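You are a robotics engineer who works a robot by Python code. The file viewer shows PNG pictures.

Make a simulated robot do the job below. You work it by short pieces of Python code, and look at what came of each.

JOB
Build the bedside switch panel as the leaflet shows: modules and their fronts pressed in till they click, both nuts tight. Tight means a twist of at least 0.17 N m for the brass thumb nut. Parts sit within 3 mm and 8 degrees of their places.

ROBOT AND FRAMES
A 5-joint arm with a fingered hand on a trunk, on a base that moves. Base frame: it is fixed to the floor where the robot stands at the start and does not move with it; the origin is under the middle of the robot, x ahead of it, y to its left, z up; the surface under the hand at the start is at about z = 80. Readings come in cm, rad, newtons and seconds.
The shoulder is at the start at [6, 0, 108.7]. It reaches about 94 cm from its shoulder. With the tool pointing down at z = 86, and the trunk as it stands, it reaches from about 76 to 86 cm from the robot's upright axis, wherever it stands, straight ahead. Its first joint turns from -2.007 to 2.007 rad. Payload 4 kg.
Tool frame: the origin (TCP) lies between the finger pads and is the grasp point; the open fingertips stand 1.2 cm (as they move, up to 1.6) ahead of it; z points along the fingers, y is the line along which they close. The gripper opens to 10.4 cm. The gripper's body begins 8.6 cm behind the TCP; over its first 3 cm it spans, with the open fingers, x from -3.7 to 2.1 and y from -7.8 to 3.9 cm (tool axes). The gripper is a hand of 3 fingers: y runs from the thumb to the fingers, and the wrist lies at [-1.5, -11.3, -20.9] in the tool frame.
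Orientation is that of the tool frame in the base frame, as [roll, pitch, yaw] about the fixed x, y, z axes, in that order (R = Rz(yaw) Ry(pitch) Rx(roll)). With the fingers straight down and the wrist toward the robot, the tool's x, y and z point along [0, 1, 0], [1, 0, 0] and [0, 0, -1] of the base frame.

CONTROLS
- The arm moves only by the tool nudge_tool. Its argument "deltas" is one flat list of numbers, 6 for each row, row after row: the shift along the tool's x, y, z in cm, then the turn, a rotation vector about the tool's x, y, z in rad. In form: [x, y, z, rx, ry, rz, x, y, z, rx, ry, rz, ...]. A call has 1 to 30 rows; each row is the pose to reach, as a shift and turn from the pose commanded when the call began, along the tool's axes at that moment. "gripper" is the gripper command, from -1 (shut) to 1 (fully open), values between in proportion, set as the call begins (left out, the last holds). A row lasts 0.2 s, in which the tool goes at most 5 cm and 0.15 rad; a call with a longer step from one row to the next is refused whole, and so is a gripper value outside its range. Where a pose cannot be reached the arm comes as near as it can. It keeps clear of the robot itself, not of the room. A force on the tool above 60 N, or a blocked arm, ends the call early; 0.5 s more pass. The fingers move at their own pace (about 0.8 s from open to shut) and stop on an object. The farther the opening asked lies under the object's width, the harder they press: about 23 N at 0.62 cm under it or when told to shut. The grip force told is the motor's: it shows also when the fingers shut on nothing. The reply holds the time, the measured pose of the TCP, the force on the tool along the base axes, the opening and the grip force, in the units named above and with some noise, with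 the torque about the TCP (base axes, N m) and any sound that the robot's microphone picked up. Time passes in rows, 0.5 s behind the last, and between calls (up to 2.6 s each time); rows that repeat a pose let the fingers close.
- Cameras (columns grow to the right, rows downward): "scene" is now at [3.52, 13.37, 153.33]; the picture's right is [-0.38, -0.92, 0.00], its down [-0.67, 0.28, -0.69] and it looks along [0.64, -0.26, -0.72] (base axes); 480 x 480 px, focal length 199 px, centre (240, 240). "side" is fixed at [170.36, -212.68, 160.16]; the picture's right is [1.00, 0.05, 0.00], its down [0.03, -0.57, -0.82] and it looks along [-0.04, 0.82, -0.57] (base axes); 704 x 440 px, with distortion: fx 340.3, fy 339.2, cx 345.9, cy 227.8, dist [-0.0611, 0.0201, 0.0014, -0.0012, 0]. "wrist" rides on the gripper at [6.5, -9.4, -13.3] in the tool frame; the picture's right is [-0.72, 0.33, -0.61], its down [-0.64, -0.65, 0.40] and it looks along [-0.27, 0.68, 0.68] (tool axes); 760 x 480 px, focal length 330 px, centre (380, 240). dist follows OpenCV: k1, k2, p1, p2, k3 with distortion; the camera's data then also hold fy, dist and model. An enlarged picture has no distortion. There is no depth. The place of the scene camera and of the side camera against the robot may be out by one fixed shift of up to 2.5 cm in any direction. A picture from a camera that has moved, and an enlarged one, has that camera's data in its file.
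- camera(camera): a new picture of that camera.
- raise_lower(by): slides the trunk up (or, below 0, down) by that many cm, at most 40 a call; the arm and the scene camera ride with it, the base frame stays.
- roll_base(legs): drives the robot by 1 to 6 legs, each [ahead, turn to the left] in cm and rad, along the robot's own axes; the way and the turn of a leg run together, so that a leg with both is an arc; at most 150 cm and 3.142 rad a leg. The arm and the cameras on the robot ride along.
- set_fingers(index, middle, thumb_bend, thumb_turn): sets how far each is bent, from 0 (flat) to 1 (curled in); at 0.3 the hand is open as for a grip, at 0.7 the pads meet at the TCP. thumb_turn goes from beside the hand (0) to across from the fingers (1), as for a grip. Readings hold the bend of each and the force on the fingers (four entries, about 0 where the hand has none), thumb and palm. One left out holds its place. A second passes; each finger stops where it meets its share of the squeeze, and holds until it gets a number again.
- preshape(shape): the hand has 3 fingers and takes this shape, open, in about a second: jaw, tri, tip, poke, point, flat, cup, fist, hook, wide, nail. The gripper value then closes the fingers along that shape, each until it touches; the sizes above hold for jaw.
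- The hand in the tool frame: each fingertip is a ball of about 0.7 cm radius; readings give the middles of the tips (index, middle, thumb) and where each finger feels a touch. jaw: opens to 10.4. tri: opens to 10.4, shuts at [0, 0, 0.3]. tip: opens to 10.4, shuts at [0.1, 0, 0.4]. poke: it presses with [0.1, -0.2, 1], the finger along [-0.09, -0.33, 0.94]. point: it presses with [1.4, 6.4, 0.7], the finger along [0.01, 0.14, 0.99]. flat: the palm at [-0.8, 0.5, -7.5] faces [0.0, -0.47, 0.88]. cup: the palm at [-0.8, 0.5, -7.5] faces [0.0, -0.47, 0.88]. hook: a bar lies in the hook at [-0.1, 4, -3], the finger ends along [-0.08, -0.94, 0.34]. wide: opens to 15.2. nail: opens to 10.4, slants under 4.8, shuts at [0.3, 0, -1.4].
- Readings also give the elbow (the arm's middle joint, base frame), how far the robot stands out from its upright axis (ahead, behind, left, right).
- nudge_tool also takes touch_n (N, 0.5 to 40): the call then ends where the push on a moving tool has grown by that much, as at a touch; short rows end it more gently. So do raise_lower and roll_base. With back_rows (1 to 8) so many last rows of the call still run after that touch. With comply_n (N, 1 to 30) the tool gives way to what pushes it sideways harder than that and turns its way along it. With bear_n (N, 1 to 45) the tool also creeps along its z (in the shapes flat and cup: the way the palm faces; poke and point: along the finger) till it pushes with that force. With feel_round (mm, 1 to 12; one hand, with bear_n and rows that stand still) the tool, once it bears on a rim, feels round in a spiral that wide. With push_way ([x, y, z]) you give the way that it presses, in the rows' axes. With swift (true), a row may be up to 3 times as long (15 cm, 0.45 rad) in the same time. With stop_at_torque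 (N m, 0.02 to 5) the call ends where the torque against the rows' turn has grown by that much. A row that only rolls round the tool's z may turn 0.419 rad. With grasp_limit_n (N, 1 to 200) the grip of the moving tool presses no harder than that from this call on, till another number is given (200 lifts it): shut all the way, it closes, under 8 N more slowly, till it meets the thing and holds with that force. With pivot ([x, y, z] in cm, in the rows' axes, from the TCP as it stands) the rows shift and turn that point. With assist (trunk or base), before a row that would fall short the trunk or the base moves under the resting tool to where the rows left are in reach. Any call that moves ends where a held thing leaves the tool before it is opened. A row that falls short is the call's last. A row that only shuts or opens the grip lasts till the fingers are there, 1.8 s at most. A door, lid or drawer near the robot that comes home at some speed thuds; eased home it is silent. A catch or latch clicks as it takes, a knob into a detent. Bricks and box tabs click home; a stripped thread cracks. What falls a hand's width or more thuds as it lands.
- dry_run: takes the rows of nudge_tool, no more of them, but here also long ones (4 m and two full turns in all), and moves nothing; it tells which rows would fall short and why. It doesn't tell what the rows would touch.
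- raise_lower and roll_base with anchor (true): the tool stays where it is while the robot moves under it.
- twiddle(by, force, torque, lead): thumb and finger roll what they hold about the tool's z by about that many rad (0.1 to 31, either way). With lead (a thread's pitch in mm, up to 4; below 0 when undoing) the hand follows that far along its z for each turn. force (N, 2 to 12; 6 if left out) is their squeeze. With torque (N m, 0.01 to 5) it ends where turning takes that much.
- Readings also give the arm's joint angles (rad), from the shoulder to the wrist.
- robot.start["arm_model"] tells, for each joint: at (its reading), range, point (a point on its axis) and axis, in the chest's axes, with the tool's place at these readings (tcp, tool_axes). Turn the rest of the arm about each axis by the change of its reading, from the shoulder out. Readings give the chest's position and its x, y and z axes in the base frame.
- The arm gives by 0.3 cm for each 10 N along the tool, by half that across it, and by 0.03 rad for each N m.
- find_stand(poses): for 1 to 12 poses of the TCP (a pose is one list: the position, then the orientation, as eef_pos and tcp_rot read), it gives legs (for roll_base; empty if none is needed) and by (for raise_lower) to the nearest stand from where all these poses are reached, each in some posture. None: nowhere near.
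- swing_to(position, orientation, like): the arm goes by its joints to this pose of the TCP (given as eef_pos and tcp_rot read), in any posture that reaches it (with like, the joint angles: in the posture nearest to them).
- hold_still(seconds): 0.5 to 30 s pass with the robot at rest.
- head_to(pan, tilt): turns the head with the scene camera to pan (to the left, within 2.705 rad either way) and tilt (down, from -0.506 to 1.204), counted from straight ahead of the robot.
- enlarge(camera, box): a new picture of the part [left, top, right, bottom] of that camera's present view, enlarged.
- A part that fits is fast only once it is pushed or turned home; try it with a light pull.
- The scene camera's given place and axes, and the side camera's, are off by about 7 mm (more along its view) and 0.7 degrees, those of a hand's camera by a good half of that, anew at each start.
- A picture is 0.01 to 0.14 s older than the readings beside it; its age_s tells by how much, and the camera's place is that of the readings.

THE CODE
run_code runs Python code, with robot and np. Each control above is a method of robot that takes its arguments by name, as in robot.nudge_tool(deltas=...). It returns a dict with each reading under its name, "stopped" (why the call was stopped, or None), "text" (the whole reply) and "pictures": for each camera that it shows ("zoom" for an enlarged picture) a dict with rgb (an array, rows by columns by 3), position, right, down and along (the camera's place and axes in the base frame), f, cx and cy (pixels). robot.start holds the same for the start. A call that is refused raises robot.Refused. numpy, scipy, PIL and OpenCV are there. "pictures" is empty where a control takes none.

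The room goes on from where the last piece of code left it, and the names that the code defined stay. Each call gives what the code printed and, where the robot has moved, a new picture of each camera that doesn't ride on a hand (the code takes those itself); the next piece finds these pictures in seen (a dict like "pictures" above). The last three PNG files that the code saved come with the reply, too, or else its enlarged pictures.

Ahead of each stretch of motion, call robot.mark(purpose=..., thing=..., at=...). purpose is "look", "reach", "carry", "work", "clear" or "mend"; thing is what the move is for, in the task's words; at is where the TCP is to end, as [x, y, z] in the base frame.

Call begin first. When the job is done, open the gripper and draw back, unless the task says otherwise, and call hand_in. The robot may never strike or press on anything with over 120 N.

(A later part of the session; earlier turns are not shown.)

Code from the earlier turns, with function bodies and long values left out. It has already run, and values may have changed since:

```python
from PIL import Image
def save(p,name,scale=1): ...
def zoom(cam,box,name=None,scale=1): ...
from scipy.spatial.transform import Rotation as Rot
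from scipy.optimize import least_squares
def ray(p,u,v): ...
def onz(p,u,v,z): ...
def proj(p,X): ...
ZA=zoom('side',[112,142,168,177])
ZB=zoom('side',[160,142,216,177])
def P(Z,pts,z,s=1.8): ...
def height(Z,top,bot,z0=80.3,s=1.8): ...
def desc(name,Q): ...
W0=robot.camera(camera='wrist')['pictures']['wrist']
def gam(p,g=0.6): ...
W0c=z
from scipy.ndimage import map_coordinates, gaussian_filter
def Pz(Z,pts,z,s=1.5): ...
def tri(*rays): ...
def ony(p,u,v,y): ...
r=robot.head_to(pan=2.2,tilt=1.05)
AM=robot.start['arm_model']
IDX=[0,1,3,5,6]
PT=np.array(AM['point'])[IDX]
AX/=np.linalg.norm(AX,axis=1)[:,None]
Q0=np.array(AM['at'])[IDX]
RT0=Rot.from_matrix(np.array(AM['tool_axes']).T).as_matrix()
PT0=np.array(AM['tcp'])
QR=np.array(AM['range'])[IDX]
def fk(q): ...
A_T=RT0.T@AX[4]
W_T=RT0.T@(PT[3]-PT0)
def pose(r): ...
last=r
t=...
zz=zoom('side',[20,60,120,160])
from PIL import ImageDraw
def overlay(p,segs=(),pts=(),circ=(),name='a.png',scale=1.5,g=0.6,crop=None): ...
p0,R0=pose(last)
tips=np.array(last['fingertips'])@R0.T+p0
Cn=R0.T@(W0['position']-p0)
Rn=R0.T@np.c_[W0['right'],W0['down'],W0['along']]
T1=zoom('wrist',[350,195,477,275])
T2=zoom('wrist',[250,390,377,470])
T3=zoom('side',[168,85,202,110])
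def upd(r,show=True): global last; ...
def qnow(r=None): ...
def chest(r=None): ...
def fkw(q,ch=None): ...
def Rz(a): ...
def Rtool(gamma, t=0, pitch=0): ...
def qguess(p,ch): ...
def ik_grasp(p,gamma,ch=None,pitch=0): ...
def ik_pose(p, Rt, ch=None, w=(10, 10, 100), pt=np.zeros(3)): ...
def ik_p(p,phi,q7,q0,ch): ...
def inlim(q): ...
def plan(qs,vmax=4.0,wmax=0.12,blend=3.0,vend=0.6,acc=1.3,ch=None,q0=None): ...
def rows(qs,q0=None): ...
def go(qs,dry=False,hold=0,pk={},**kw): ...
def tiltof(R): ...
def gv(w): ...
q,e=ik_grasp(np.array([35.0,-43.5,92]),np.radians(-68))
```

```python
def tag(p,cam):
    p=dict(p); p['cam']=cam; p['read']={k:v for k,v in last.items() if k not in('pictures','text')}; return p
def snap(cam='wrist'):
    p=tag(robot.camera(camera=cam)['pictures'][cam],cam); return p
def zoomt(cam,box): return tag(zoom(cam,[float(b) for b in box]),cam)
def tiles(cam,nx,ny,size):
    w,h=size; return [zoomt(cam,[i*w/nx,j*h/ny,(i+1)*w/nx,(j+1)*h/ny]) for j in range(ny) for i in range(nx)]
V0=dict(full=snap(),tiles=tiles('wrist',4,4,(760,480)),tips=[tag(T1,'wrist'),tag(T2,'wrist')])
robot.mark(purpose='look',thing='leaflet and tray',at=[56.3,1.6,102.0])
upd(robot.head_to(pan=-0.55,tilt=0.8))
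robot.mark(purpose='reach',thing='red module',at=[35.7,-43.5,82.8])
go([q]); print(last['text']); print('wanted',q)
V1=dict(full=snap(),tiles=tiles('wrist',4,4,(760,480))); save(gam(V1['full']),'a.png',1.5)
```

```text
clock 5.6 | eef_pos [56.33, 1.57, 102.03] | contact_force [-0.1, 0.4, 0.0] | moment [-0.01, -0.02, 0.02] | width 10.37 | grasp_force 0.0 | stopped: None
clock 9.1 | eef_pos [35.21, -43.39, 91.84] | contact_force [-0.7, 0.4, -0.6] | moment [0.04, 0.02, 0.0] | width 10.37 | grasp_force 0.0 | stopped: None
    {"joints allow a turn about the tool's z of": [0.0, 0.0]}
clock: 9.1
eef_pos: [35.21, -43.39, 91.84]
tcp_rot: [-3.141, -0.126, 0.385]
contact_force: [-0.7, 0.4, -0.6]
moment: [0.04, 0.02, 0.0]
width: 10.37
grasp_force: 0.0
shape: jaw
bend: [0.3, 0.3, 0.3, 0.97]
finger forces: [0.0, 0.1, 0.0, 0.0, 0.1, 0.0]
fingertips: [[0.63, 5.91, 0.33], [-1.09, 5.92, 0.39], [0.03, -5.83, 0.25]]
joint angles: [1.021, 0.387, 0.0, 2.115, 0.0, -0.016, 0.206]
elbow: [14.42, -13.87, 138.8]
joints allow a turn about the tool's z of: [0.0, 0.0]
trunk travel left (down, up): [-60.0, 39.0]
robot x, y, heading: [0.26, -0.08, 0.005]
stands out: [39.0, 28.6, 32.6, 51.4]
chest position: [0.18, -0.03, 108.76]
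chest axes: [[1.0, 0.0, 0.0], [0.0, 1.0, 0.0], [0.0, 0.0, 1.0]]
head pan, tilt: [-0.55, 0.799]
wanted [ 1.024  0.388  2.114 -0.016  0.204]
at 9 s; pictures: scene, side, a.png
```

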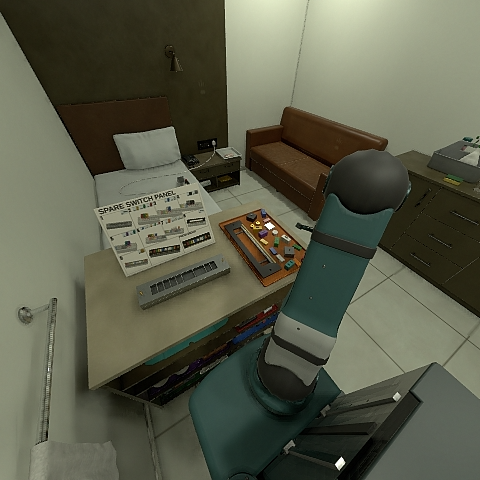

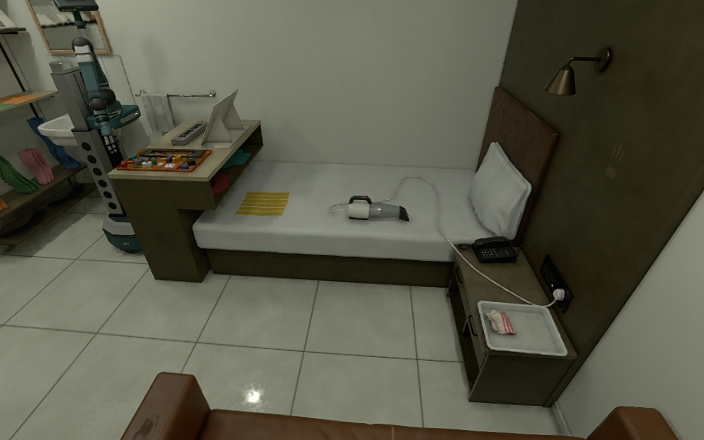

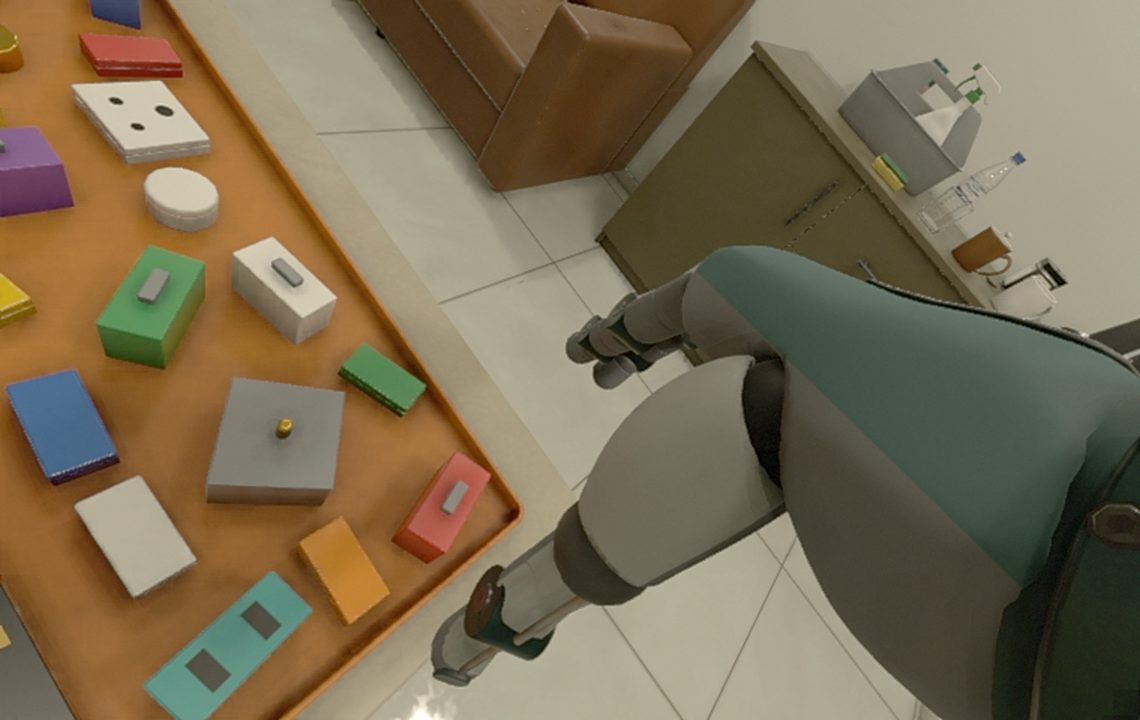

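```python
S2=snap('scene')
z=zoomt('scene',[155,175,215,235]); save(gam(z),'a.png',2.2)
z=zoomt('scene',[150,210,220,265]); save(gam(z),'b.png',2.2)
S2t=zoomt('scene',[228,203,312,287]); save(gam(S2t),'c.png',2.2)
S2b=[zoomt('scene',[130,245,190,315]),zoomt('scene',[175,240,240,300])]
D1=[zoomt('side',[105,125,222,198]),zoomt('side',[140,95,257,168])]
```

```text
at 9 s; pictures: a.png, b.png, c.png
```

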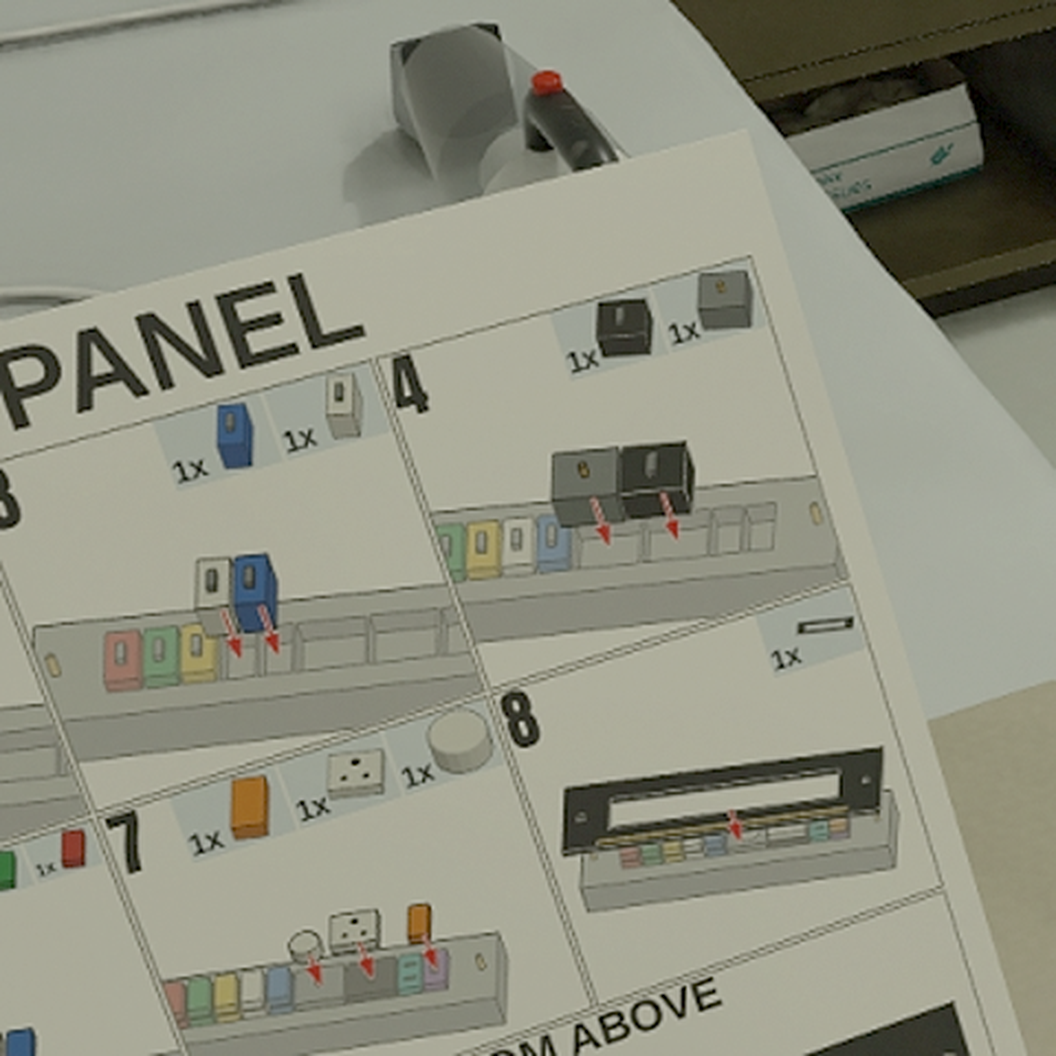

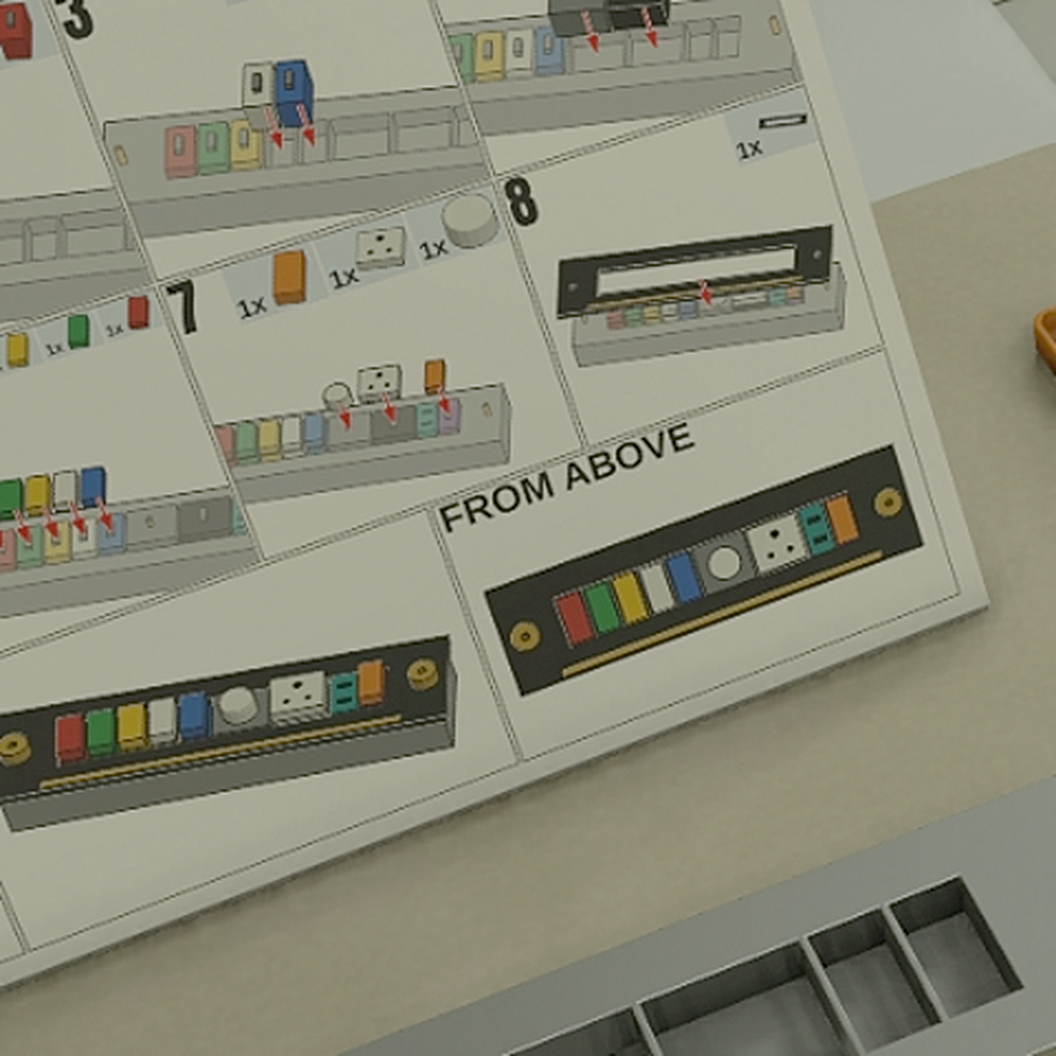

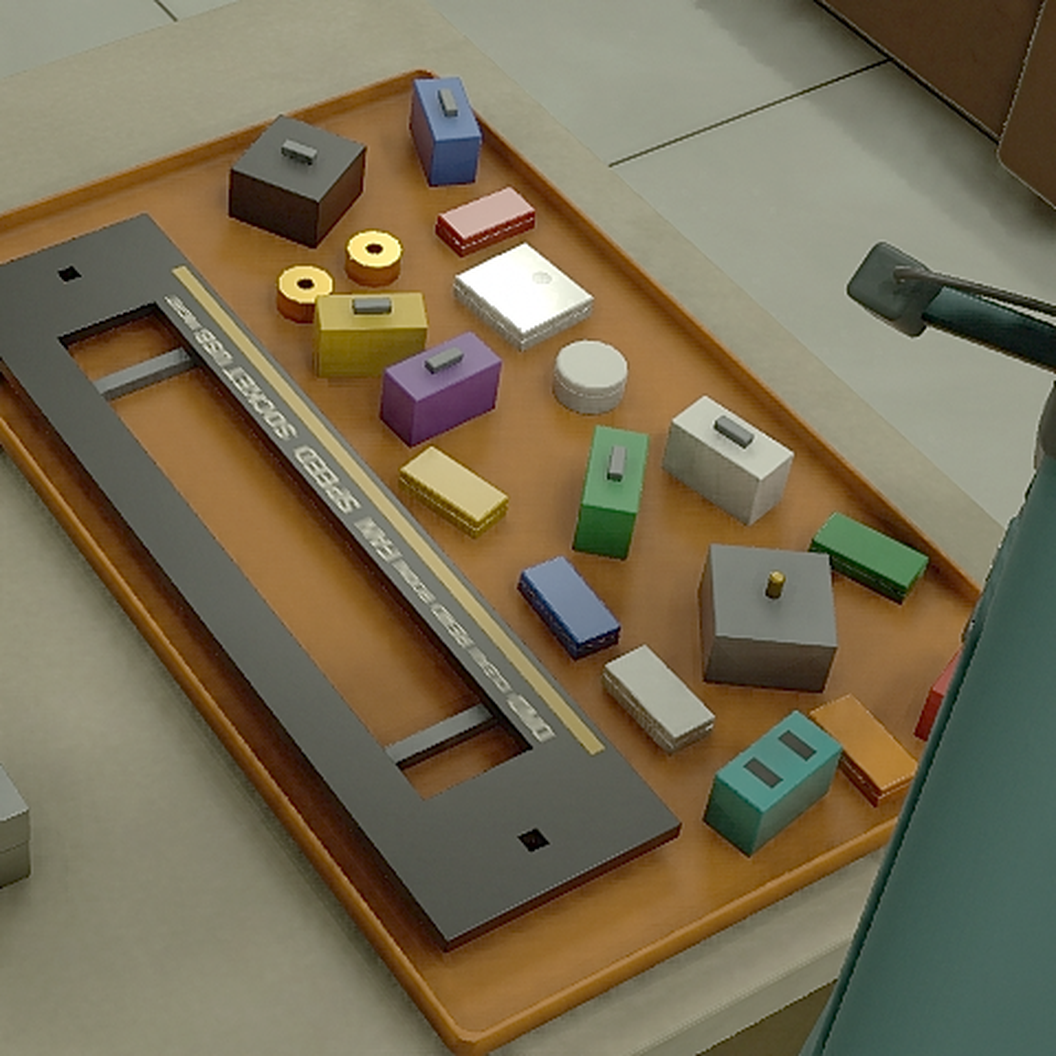

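```python
def stitch(T,nx,ny):
    img=np.vstack([np.hstack([T[j*nx+i]['rgb'] for i in range(nx)]) for j in range(ny)]); p=dict(T[0]); p['rgb']=img; return p
print([(t['cx'],t['cy'],t['f']) for t in V1['tiles'][:6]])
V0['big']=stitch(V0['tiles'],4,4); V1['big']=stitch(V1['tiles'],4,4)
for V in (V0,V1):
    w=V['full']; p,R=pose(w['read']); print(R.T@(w['position']-p), Rot.from_matrix(Rn.T@R.T@np.c_[w['right'],w['down'],w['along']]).as_rotvec())
    print(' fk', np.array(w['read']['chest position'])+fk(qnow(w['read']))[0]-p, Rot.from_matrix(R.T@fk(qnow(w['read']))[1]).as_rotvec())
b=V1['big']['rgb']; Image.fromarray(gam({'rgb':b[0:1000,0:1200]})['rgb']).save('a.png'); Image.fromarray(gam({'rgb':b[900:1920,100:1500]})['rgb']).save('b.png')
```

```text
[(1520.0, 960.0, 1318.9), (760.0, 960.0, 1318.9), (0.0, 960.0, 1318.9), (-760.0, 960.0, 1318.9), (1520.0, 480.0, 1318.9), (760.0, 480.0, 1318.9)]
[  6.519  -9.396 -13.191] [0. 0. 0.]
 fk [ 0.24  -0.087 -0.017] [-0.     0.001  0.   ]
[  6.576  -9.371 -13.304] [-0.004  0.001 -0.003]
 fk [ 0.168 -0.077  0.14 ] [ 0.    -0.001 -0.001]
at 9 s; pictures: a.png, b.png
```

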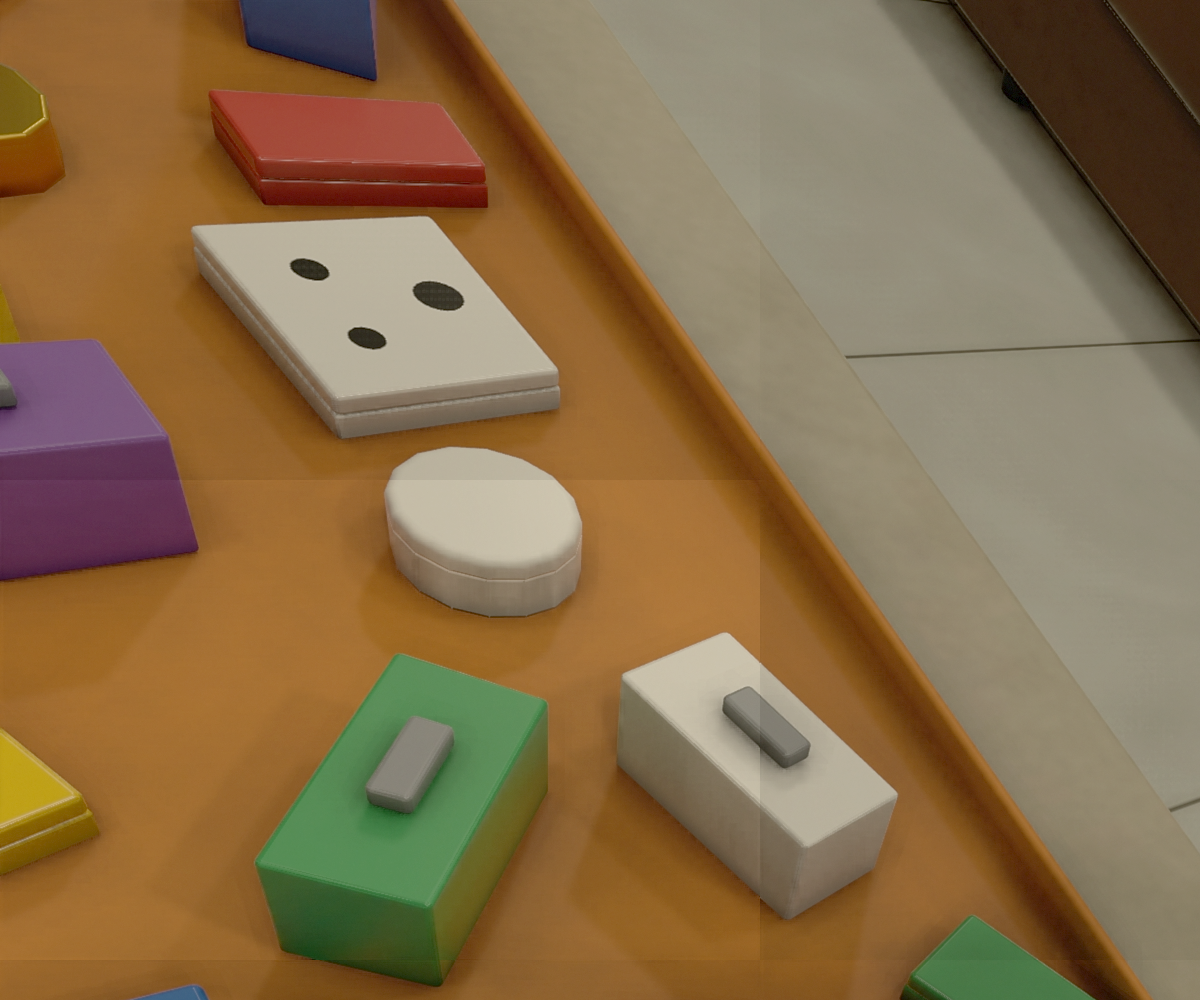

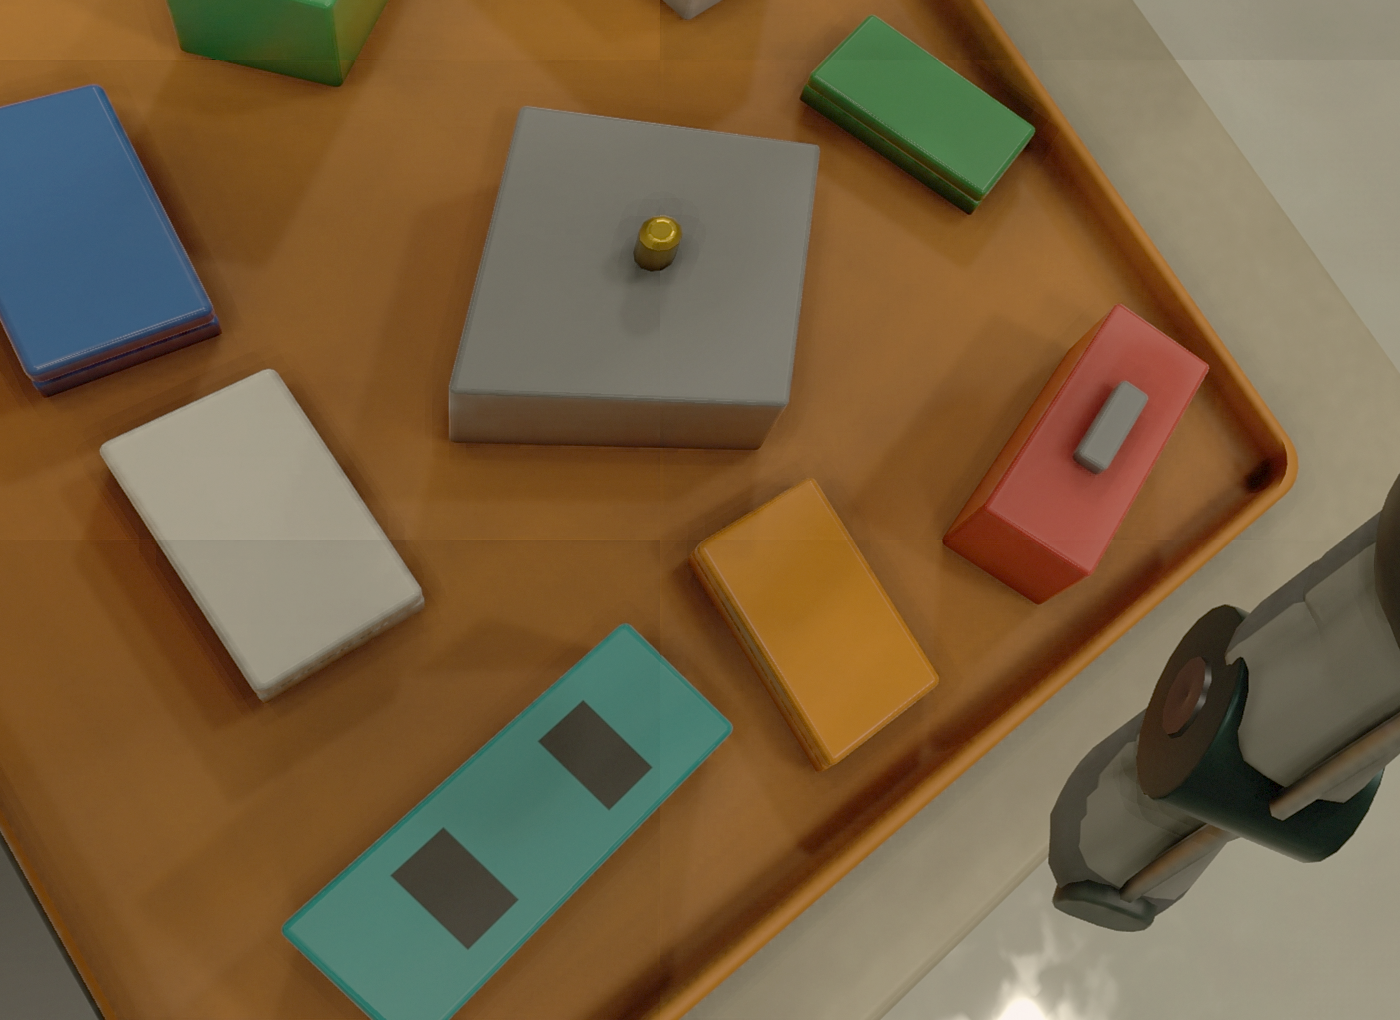

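```python
def Pc(Z,pts,z,s): return np.array([onz(Z,(u+.5)/s,(v+.5)/s,z) for u,v in pts])
pk2={'black':[(280,115),(366,146),(319,200),(230,170)],'blue':[(413,79),(460,77),(481,137),(433,138)],'yellow':[(317,294),(424,292),(426,322),(319,324)],
'purple':[(382,377),(469,332),(501,360),(413,403)],'green':[(595,426),(649,432),(636,516),(580,510)],'white':[(705,396),(795,453),(757,480),(667,422)],
'grey':[(709,545),(829,553),(837,647),(714,640)],'teal':[(797,712),(842,745),(757,822),(712,790)],'redF':[(437,216),(510,187),(535,211),(461,241)],
'socketF':[(454,277),(527,243),(594,294),(522,330)],'yellowF':[(401,468),(433,446),(509,497),(477,522)],'blueF':[(519,574),(559,556),(619,626),(575,644)],
'whiteF':[(604,664),(644,644),(715,716),(672,740)],'orangeF':[(810,713),(851,694),(920,765),(878,790)],'greenF':[(812,538),(836,513),(928,560),(905,588)]}
DIM={'mod':[4.5,2.2,2.7],'big':[4.5,4.7,2.7],'front':[4.2,2.0,0.85],'sock':[4.2,4.4,0.85]}
def kind(n): return 'sock' if n=='socketF' else 'front' if n.endswith('F') else 'big' if n in('grey','black') else 'mod'
OBJ={}
hint={'black':28,'grey':52,'socketF':-88}
for n,p in pk2.items():
    Q=Pc(S2t,p,80.3+DIM[kind(n)][2],2.2); e1=(Q[1]-Q[0]+Q[2]-Q[3])/2; e2=(Q[3]-Q[0]+Q[2]-Q[1])/2
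    e=e1 if np.linalg.norm(e1)>np.linalg.norm(e2) else e2
    if n in hint:
        h=np.radians(hint[n]); hv=np.array([np.cos(h),np.sin(h),0]); e=max([e1,e2,-e1,-e2],key=lambda v:v@hv)
    yaw=np.arctan2(e[1],e[0]); 
    if n not in hint: yaw=(yaw+np.pi/2)%np.pi-np.pi/2
    OBJ[n]=np.r_[Q.mean(0)[:2],yaw]; desc(n,Q)
OBJ['red']=np.array([36.5,-44,np.radians(-68)])
SG=np.array([[1,1],[-1,1],[-1,-1],[1,-1]])
def corners(o,d,z0):
    c,s=np.cos(o[2]),np.sin(o[2]); l=SG*np.array(d[:2])/2
    xy=o[:2]+l@np.array([[c,s],[-s,c]]); return np.r_[np.c_[xy,np.full(4,z0+d[2])],np.c_[xy,np.full(4,z0)]]
obs=[]  # (view,pic,obj,top?,uv)
def add(view,pic,n,top,pts,s=1,off=(0,0)):
    for u,v in pts: obs.append([view,pic,n,top,np.array([(u+.5)/s+off[0],(v+.5)/s+off[1]])])
for n,p in pk2.items(): add('S2',S2t,n,1,p if n!='orangeF' else [p[0],p[1],p[3]],2.2)
B=V1['big']
add('V1',B,'green',1,[(399,653),(549,702),(433,906),(256,861)]); add('V1',B,'green',0,[(442,985),(281,950)])
add('V1',B,'white',1,[(727,632),(897,795),(806,848),(621,675)]); add('V1',B,'white',0,[(789,919),(617,763)])
add('V1',B,'socketF',1,[(191,227),(431,216),(560,372),(333,401)]); add('V1',B,'socketF',0,[(342,438),(560,409)]); add('V1',B,'redF',1,[(208,90),(441,102),(486,168),(259,165)]); add('V1',B,'redF',0,[(264,204),(488,207)])
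add('V1',B,'purple',1,[(97,339),(167,435)]); add('V1',B,'purple',0,[(198,551)]); add('V1',B,'blue',0,[(247,45),(376,80)])
o=(100,900)
add('V1',B,'grey',1,[(521,106),(820,146),(786,403),(450,388)],1,o); add('V1',B,'grey',0,[(450,441),(760,449)],1,o)
add('V1',B,'red',1,[(1119,304),(1210,369),(1088,574),(986,505)],1,o); add('V1',B,'red',0,[(943,541),(1039,604)],1,o)
add('V1',B,'orangeF',1,[(813,479),(939,681),(831,765),(697,548)],1,o); add('V1',B,'teal',1,[(626,622),(734,728),(282,930)],1,o)
add('V1',B,'whiteF',1,[(273,368),(425,597),(264,696),(99,447)],1,o); add('V1',B,'greenF',1,[(874,15),(1036,129),(982,200),(808,78)],1,o)
W0c=dict(W0c); W0c['read']=V0['full']['read']; W0c['cam']='wrist'
add('V0',W0c,'black',1,[(647,157),(740,158),(782,342),(685,347)],1.5); add('V0',W0c,'black',0,[(559,166),(595,350)],1.5)
add('V0',W0c,'blue',1,[(881,319),(924,380),(890,508),(846,443)],1.5); add('V0',W0c,'blue',0,[(792,322),(755,440),(796,506)],1.5)
add('V0',W0c,'yellow',1,[(583,494),(681,676),(549,562)],1.5); add('V0',W0c,'yellow',0,[(485,494),(453,556)],1.5)
for n,Z,p in [('red',ZA,[(234,428),(325,422),(293,489),(199,495)]),('teal',ZA,[(474,284),(566,281),(506,344),(418,349)]),('grey',ZA,[(483,399),(655,349),(733,396),(560,445)]),('white',ZA,[(712,457),(891,447),(868,482),(682,491)]),('purple',ZB,[(203,314),(279,315),(203,381),(124,379)]),('yellow',ZB,[(272,363),(415,307),(468,322),(323,381)]),('blue',ZB,[(446,524),(514,494),(638,527),(573,559)]),('socketF',ZB,[(167,494),(340,494),(282,567),(104,566)])]:
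    add('D',Z,n,1,p,1.8)
# corner indices: match after removing each group's mean offset
import itertools
groups={}
for ob in obs: groups.setdefault((ob[0],ob[2]),[]).append(ob)
for (v,n),g in groups.items():
    d=DIM[kind(n)]; C=corners(OBJ[n],d,80.3); X=np.array([onz(ob[1],*ob[4],80.3+d[2]*ob[3]) for ob in g]); best=None
    for idx in itertools.product(range(4),repeat=len(g)):
        E=X-np.array([C[i+4*(1-ob[3])] for i,ob in zip(idx,g)]); m=E.mean(0); c=((E-m)**2).sum()+0.05*(m@m)
        if best is None or c<best[0]: best=(c,idx)
    for i,ob in zip(best[1],g): ob.append(i+4*(1-ob[3]))
def camadj(p,x):
    q=dict(p); R=Rot.from_rotvec(x[3:6]).as_matrix(); q['position']=p['position']+x[:3]
    for k in('right','down','along'): q[k]=R@p[k]
    return q
def wristcam(p,m):
    pt,Rt=pose(p['read']); q=dict(p); q['position']=pt+Rt@(np.array([6.5,-9.4,-13.3])+m[:3]); Rc=Rt@Rot.from_rotvec(m[3:6]).as_matrix()@Rn
    q['right'],q['down'],q['along']=Rc.T; return q
Rn=Rot.from_matrix(Rn).as_matrix()
names=list(OBJ); views=['S2','D','V0','V1']
tipobs=[(V0['tips'][0],0,(338,333)),(V0['tips'][0],1,(498,489))]
def unpack(x):
    i=0; O={}
    for n in names: O[n]=x[i:i+3]; i+=3
    Dm={}
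    for k in DIM: Dm[k]=x[i:i+3]; i+=3
    z0=x[i]; i+=1; m=x[i:i+6]; i+=6; Cx={}
    for v in views: Cx[v]=x[i:i+6]; i+=6
    return O,Dm,z0,m,Cx
def res(x):
    O,Dm,z0,m,Cx=unpack(x); out=[]; cache={}
    for v,p,n,top,uv,ci in obs:
        if id(p) not in cache: cache[id(p)]=camadj(wristcam(p,m) if v[0]=='V' else p,Cx[v])
        out+=list((proj(cache[id(p)],corners(O[n],Dm[kind(n)],z0)[ci])[0]-uv)/(2.5 if v[0]=='V' else 1.2))
    for p,i,uv in tipobs:
        pt,Rt=pose(p['read']); out+=list((proj(wristcam(p,m),pt+Rt@np.array(p['read']['fingertips'][i]))[0]-np.array(uv)/1.5)/3)
    out+=list(m/np.r_[[0.4]*3,[0.007]*3])
    for v in views: out+=list(Cx[v]/(np.r_[[0.08]*3,[0.0015]*3] if v[0]=='V' else np.r_[[1.5]*3,[0.015]*3]))
    out+=list((Dm['mod'][:2]-[4.5,2.2])/0.05)+[(z0-80.3)/0.5]
    return np.array(out)
x0=np.r_[np.concatenate([OBJ[n] for n in names]),np.concatenate([DIM[k] for k in DIM]),80.3,np.zeros(6+6*len(views))]
s=least_squares(res,x0,loss='soft_l1'); O,Dm,Z0,MOUNT,Cx=unpack(s.x)
print('rms',np.sqrt(np.mean(s.fun**2)))
for n in names: print(n,O[n][:2],np.degrees(O[n][2]).round(1))
print(Dm,Z0,MOUNT,Cx)
```

```text
black [ 74.1 -39.5] e1 4.38 @-151 e2 4.50 @117
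blue [ 73.5 -47.3] e1 2.18 @-119 e2 4.43 @156
yellow [ 64.2 -36.5] e1 4.49 @-120 e2 1.86 @148
purple [ 59.7 -36.9] e1 4.59 @-87 e2 1.97 @-176
green [ 51.4 -39.2] e1 2.14 @-130 e2 4.72 @135
white [ 50.5 -44.3] e1 4.44 @-168 e2 2.29 @99
grey [ 43.2 -40.1] e1 4.49 @-126 e2 4.72 @142
teal [ 37.1 -34.9] e1 1.95 @-168 e2 4.94 @102
redF [ 68.3 -45.8] e1 4.03 @-91 e2 1.93 @178
socketF [ 63.5 -44.3] e1 4.07 @-88 e2 4.25 @-174
yellowF [ 55.5 -34.7] e1 1.91 @-78 e2 4.04 @-168
blueF [ 48.2 -34.7] e1 1.94 @-93 e2 3.99 @176
whiteF [ 42.9 -34.8] e1 1.98 @-90 e2 4.08 @179
orangeF [ 37.2 -39.7] e1 1.99 @-91 e2 3.85 @177
greenF [ 44.1 -46.4] e1 1.84 @-72 e2 4.02 @-161
rms 0.7110056866610587
black [ 73.73  -38.819] 28.0
blue [ 73.243 -46.611] -23.5
yellow [ 63.676 -35.805] 61.9
purple [ 59.414 -36.349] -88.8
green [ 51.121 -38.764] -45.4
white [ 50.147 -43.877] 11.9
grey [ 42.932 -39.683] 52.5
teal [ 36.806 -34.664] -79.9
redF [ 67.821 -45.084] 90.0
socketF [ 63.01  -43.518] -85.5
yellowF [ 54.987 -34.005] 12.7
blueF [ 47.741 -34.075] -4.0
whiteF [ 42.367 -34.155] 0.5
orangeF [ 36.707 -39.126] -2.5
greenF [ 43.736 -45.807] 20.5
red [ 36.276 -44.078] -69.6
{'mod': array([4.441, 2.143, 2.702]), 'big': array([4.456, 4.643, 2.68 ]), 'front': array([4.046, 1.955, 1.012]), 'sock': array([4.087, 4.468, 0.946])} 80.34763768695484 [-0.164  0.492 -0.163  0.005 -0.004 -0.001] {'S2': array([-0.65 ,  0.423,  0.136, -0.002,  0.002,  0.007]), 'D': array([ 0.429, -0.346,  1.616, -0.005, -0.006,  0.001]), 'V0': array([ 0.01 ,  0.003, -0.022,  0.001,  0.   ,  0.   ]), 'V1': array([-0.009, -0.003,  0.017, -0.   ,  0.001, -0.   ])}
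at 9 s; pictures: none, as the robot has not moved
```

```python
PARTS={n:O[n].copy() for n in names}
DIM={'mod':[4.48,2.18,2.7],'big':[4.48,4.68,2.7],'front':[4.08,1.98,1.0],'sock':[4.1,4.48,1.0]}
def wc(p): return wristcam(p,MOUNT)
def wlook(X,rad=4.0,cam='wrist'):
    f=snap(cam); c=wc(f) if cam=='wrist' else f; X=np.atleast_2d(X)
    P_=np.vstack([X+np.array(d)*rad for d in itertools.product((-.6,.6),repeat=3)]); uv=proj(c,P_)
    h,w=f['rgb'].shape[:2]; lo=uv.min(0); hi=uv.max(0); ce=(lo+hi)/2; s=max((hi[0]-lo[0])/w,(hi[1]-lo[1])/h,1/6.); s=min(s,1)
    hw=np.array([w,h])*s/2; ce=np.clip(ce,hw,np.array([w,h])-hw)
    return zoomt(cam,np.r_[ce-hw,ce+hw])
EDG=[(0,1,4,2),(1,2,4,1),(2,3,4,3),(3,0,4,0),(4,5,5,2),(5,6,5,1),(6,7,5,3),(7,4,5,0),(0,4,0,2),(1,5,1,2),(2,6,1,3),(3,7,0,3)]
FN=np.array([[1,0,0],[-1,0,0],[0,1,0],[0,-1,0],[0,0,1],[0,0,-1.]])
def cub_local(d,z0=0,c=(0,0)):
    l=SG*np.array(d[:2])/2+np.array(c); return np.r_[np.c_[l,np.full(4,z0+d[2])],np.c_[l,np.full(4,z0)]]
def cub_edges(d,camL,z0=0,c=(0,0),skip=()):
    C=cub_local(d,z0,c); out=[]
    for k,(i,j,f1,f2) in enumerate(EDG):
        if k in skip: continue
        v=camL-(C[i]+C[j])/2; v/=np.linalg.norm(v); a,b=FN[f1]@v,FN[f2]@v
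        if max(a,b)>0.02 and min(abs(a),abs(b))>0.04: out.append((C[i],C[j]))
        elif max(a,b)>0.3 and min(a,b)<=0: out.append((C[i],C[j]))
    return out
def hit_cub(C,X,R,t,d,z0=0):
    # does the segment camera->X pass through the cuboid (pose R,t)?
    o=R.T@(C-t); P_=(X-t)@R; D=P_-o; lo=np.array([-d[0]/2,-d[1]/2,z0]); hi=np.array([d[0]/2,d[1]/2,z0+d[2]])
    with np.errstate(divide='ignore',invalid='ignore'):
        t1=(lo-o)/D; t2=(hi-o)/D
    tn=np.minimum(t1,t2).max(1); tf=np.maximum(t1,t2).min(1); return (tn<tf)&(tn<0.995)&(tf>0)
def hand_balls(rd):
    T=np.array(rd['fingertips']); pt,Rt=pose(rd); out=[]
    for tip,base,r0,r1 in((T[2],[0,-5.4,-6.5],0.8,1.5),(T[0],[1.2,4.0,-5],0.8,1.1),(T[1],[-1.5,4,-5],0.8,1.1)):
        for s in np.linspace(0,1,8): out.append((pt+Rt@(tip+(np.array(base)-tip)*s),r0+(r1-r0)*min(1,2*s)))
    return out
def hit_balls(C,X,balls):
    D=X-C; L=np.linalg.norm(D,axis=1); D=D/L[:,None]; m=np.zeros(len(X),bool)
    for c,r in balls:
        s=D@(c-C); m|=(s<L)&(np.linalg.norm(c-C-D*s[:,None],axis=1)<r)
    return m
def prep(p):
    if '_g' not in p: p['_g']=gaussian_filter((np.asarray(p['rgb'],float)/255)**0.6,(0.8,0.8,0))
    return p['_g']
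def measure(p,cam,XA,XB,rng,thr=0.004):
    g=prep(p); a=proj(cam,XA); t=proj(cam,XB)-a; t/=np.linalg.norm(t,axis=1)[:,None]; n=np.c_[-t[:,1],t[:,0]]
    ss=np.arange(-rng-1,rng+1.01,0.5); al=np.array([-3,-1.5,0,1.5,3])
    G=a[:,None,None,:]+ss[None,:,None,None]*n[:,None,None,:]+al[None,None,:,None]*t[:,None,None,:]-0.5
    ok=(G[...,0].min((1,2))>1)&(G[...,1].min((1,2))>1)&(G[...,0].max((1,2))<g.shape[1]-2)&(G[...,1].max((1,2))<g.shape[0]-2)
    pr=np.stack([map_coordinates(g[...,c],[G[...,1],G[...,0]],order=1,mode='nearest').mean(2) for c in range(3)],-1)
    gr=np.linalg.norm(pr[:,2:]-pr[:,:-2],axis=2); s2=ss[1:-1]; sc=gr*np.exp(-0.5*(s2/(0.8*rng))**2)
    pkm=np.zeros_like(gr,bool); pkm[:,1:-1]=(gr[:,1:-1]>=gr[:,:-2])&(gr[:,1:-1]>=gr[:,2:]); sc=sc*pkm
    k=np.clip(sc.argmax(1),1,len(s2)-2); i=np.arange(len(k)); y0,y1,y2=gr[i,k-1],gr[i,k],gr[i,k+1]
    off=s2[k]+0.25*np.clip((y0-y2)/np.minimum(y0-2*y1+y2,-1e-9),-1,1)
    return a+off[:,None]*n,n,ok&(y1>thr)&(sc.max(1)>0)
def sample(edges,step=0.2,m=0.12):
    A=[];B=[]
    for a,b in edges:
        L=np.linalg.norm(b-a)
        if L<2*m+0.02: continue
        for s in np.linspace(m/L,1-m/L,max(2,int(L/step))): A.append(a+(b-a)*s); B.append(a+(b-a)*(s+0.05/L))
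    return np.array(A),np.array(B)
def fit(pics,posef,x0,edgef,occ=None,prior=None,rngs=(14,8,4,3),step=0.2,name=None,hand=True):
    # pics: list of (picture,camera); posef(x)->(R,t); edgef(camera in the thing's frame)->edges
    x=np.array(x0,float)
    for rng in rngs:
        R,t=posef(x); M=[]
        for p,cam in pics:
            A,B=sample(edgef(R.T@(cam['position']-t)),step); XA=A@R.T+t
            uv,n,ok=measure(p,cam,XA,B@R.T+t,rng)
            if hand: ok&=~hit_balls(cam['position'],XA,hand_balls(p['read']))
            if occ: ok&=~occ(cam['position'],XA)
            M.append((cam,A[ok],uv[ok],n[ok]))
        def f(x):
            R,t=posef(x); o=[((proj(c,A@R.T+t)-uv)*n).sum(1) for c,A,uv,n in M if len(A)]
            if prior: o.append(prior(x))
            return np.concatenate(o)
        s=least_squares(f,x,loss='cauchy',f_scale=max(1.0,rng/4)); x=s.x
    inl=np.abs(s.fun)<1.5; 
    try: sd=np.sqrt(np.diag(np.linalg.inv(s.jac.T@s.jac)))
    except Exception: sd=None
    info=dict(n=len(s.fun),inl=round(float(inl.mean()),2),sd=sd,M=M)
    if name:
        R,t=posef(x); p,cam=pics[0]; c=dict(cam); c['rgb']=p['rgb']
        im=ov(c,[(R@a+t,R@b+t) for a,b in edgef(R.T@(cam['position']-t))],uvs=M[0][2]); im.save(name)
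    return x,info
def ov(c,segs=(),uvs=(),pts=(),scale=1.5,im=None,col=(255,0,255),g=0.6):
    if im is None:
        im=Image.fromarray(gam(c,g)['rgb']); im=im.resize((int(im.width*scale),int(im.height*scale)),Image.LANCZOS)
    d=ImageDraw.Draw(im)
    for a,b in segs:
        uv=proj(c,np.array([a,b]))*scale-.5; d.line([tuple(uv[0]),tuple(uv[1])],fill=col,width=1)
    for u,v in uvs: u=u*scale-.5; v=v*scale-.5; d.ellipse([u-1,v-1,u+1,v+1],fill=(0,255,255))
    for X in pts:
        u,v=proj(c,X)[0]*scale-.5; d.line([(u-6,v),(u+6,v)],fill=(0,255,0)); d.line([(u,v-6),(u,v+6)],fill=(0,255,0))
    return im
TOG=[1.4,0.55,0.3]
def part_edges(n,tog=True):
    d=DIM[kind(n)]
    def e(camL): return cub_edges(d,camL)
    return e
INTRAY=set(names)
def tray_occ(n):
    def occ(C,X):
        m=np.zeros(len(X),bool)
        for k in INTRAY:
            if k!=n: m|=hit_cub(C,X,Rz(PARTS[k][2]),np.r_[PARTS[k][:2],Z0],np.array(DIM[kind(k)])+0.1)
        return m
    return occ
def fit_tray(n,name='a.png',pic=None,rngs=(20,12,6,3,3)):
    p=pic or wlook(np.r_[PARTS[n][:2],Z0+1.3],3.5); 
    x,info=fit([(p,wc(p))],lambda x:(Rz(x[2]),np.array([x[0],x[1],x[3]])),np.r_[PARTS[n],Z0],part_edges(n),occ=tray_occ(n),prior=lambda x:np.array([(x[3]-Z0)/0.01]),name=name,rngs=rngs)
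    print(n,'xy',x[:2],'yaw %.1f'%np.degrees(x[2]),'z0 %.2f'%x[3],'was',PARTS[n][:2],'%.1f'%np.degrees(PARTS[n][2]),info['n'],info['inl'])
    return x,p
x,pr1=fit_tray('red')
Bc=wc(V1['big']); print('rim',[onz(Bc,u+100,v+900,81.6).round(2) for u,v in [(1020,60),(1130,215),(1240,385),(1290,460),(1100,650),(900,830)]])
print(corners(x[:3],DIM['mod'],x[3])[:4])
```

```text
red xy [ 36.341 -44.069] yaw -69.7 z0 80.30 was [ 36.276 -44.078] -69.6 136 0.85
rim [array([ 43.73, -48.  ,  81.6 ]), array([ 39.64, -47.92,  81.6 ]), array([ 35.43, -47.64,  81.6 ]), array([ 33.6 , -47.54,  81.6 ]), array([ 33.33, -42.3 ,  81.6 ]), array([ 33.35, -38.29,  81.6 ])]
[[ 38.142 -45.791  82.999]
 [ 36.586 -41.59   82.999]
 [ 34.541 -42.347  82.999]
 [ 36.097 -46.548  82.999]]
at 9 s; pictures: a.png
```

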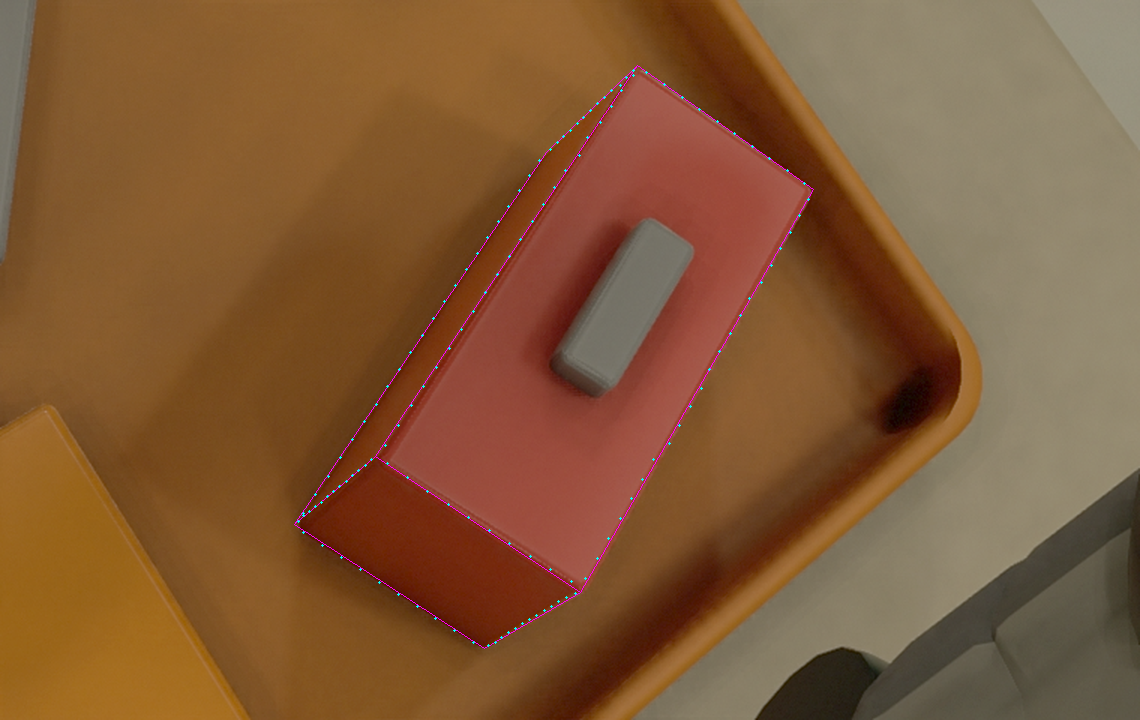

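```python
def ik_grasp(p,gamma,ch=None,pitch=0,pt=np.zeros(3)):
    ch=ch or chest(); yd=np.array([np.cos(gamma)*np.cos(pitch),np.sin(gamma)*np.cos(pitch),-np.sin(pitch)]); pt=np.array(pt,float)
    def f(q):
        pp,R=fkw(q,ch); return np.r_[pp+R@pt-p,30*(R[:,1]-yd)]
    s=least_squares(f,qguess(p,ch)); return s.x, np.linalg.norm(s.fun)
PARTS['red']=x[:3].copy(); Z0=80.32
gp=np.r_[x[:2],Z0+2.7-0.5]; PTJ=np.array([-0.2,0,0.85])
qa,_=ik_grasp(gp+[0,0,3.5],x[2],pt=PTJ); qb,e=ik_grasp(gp,x[2],pt=PTJ); print(qb,e,tiltof(fkw(qb)[1]),fkw(qb)[0])
go([qa,qb],gripper=gv(5.9),touch_n=4,pk=dict(vmax=2.0,vend=0.4,acc=0.8))
p,R=pose(last); print('err',p-fkw(qb)[0],last['joint angles'],last['fingertips'],last['finger forces'],last['bend'])
pg=wlook(gp,4.5); c=wc(pg); C=corners(x[:3],DIM['mod'],Z0)
ov(c,[(C[i],C[j]) for i,j,_,_ in EDG],pts=np.array(last['fingertips'])@R.T+p).save('a.png')
zs=wlook(gp,4,'side'); save(gam(zs),'b.png',1.5)
```

```text
[ 1.011  0.616  2.076 -0.213  0.257] 3.1654122889191314e-14 8.999661053552078 [ 36.402 -44.047  83.391]
clock 13.1 | eef_pos [36.24, -44.24, 83.45] | contact_force [0.3, -0.6, -0.1] | moment [0.02, -0.01, -0.01] | width 5.75 | grasp_force 0.0 | stopped: None
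    {"joints allow a turn about the tool's z of": [0.0, 0.0]}
err [-0.076 -0.155 -0.006] [1.014, 0.618, 0.0, 2.073, 0.0, -0.211, 0.255] [[0.67, 3.59, 0.35], [-1.16, 3.66, 0.41], [-0.02, -3.78, 0.29]] [0.0, 0.0, 0.0, 0.1, 0.1, 0.0] [0.48, 0.47, 0.49, 1.0]
at 13 s; pictures: scene, side, a.png, b.png
```

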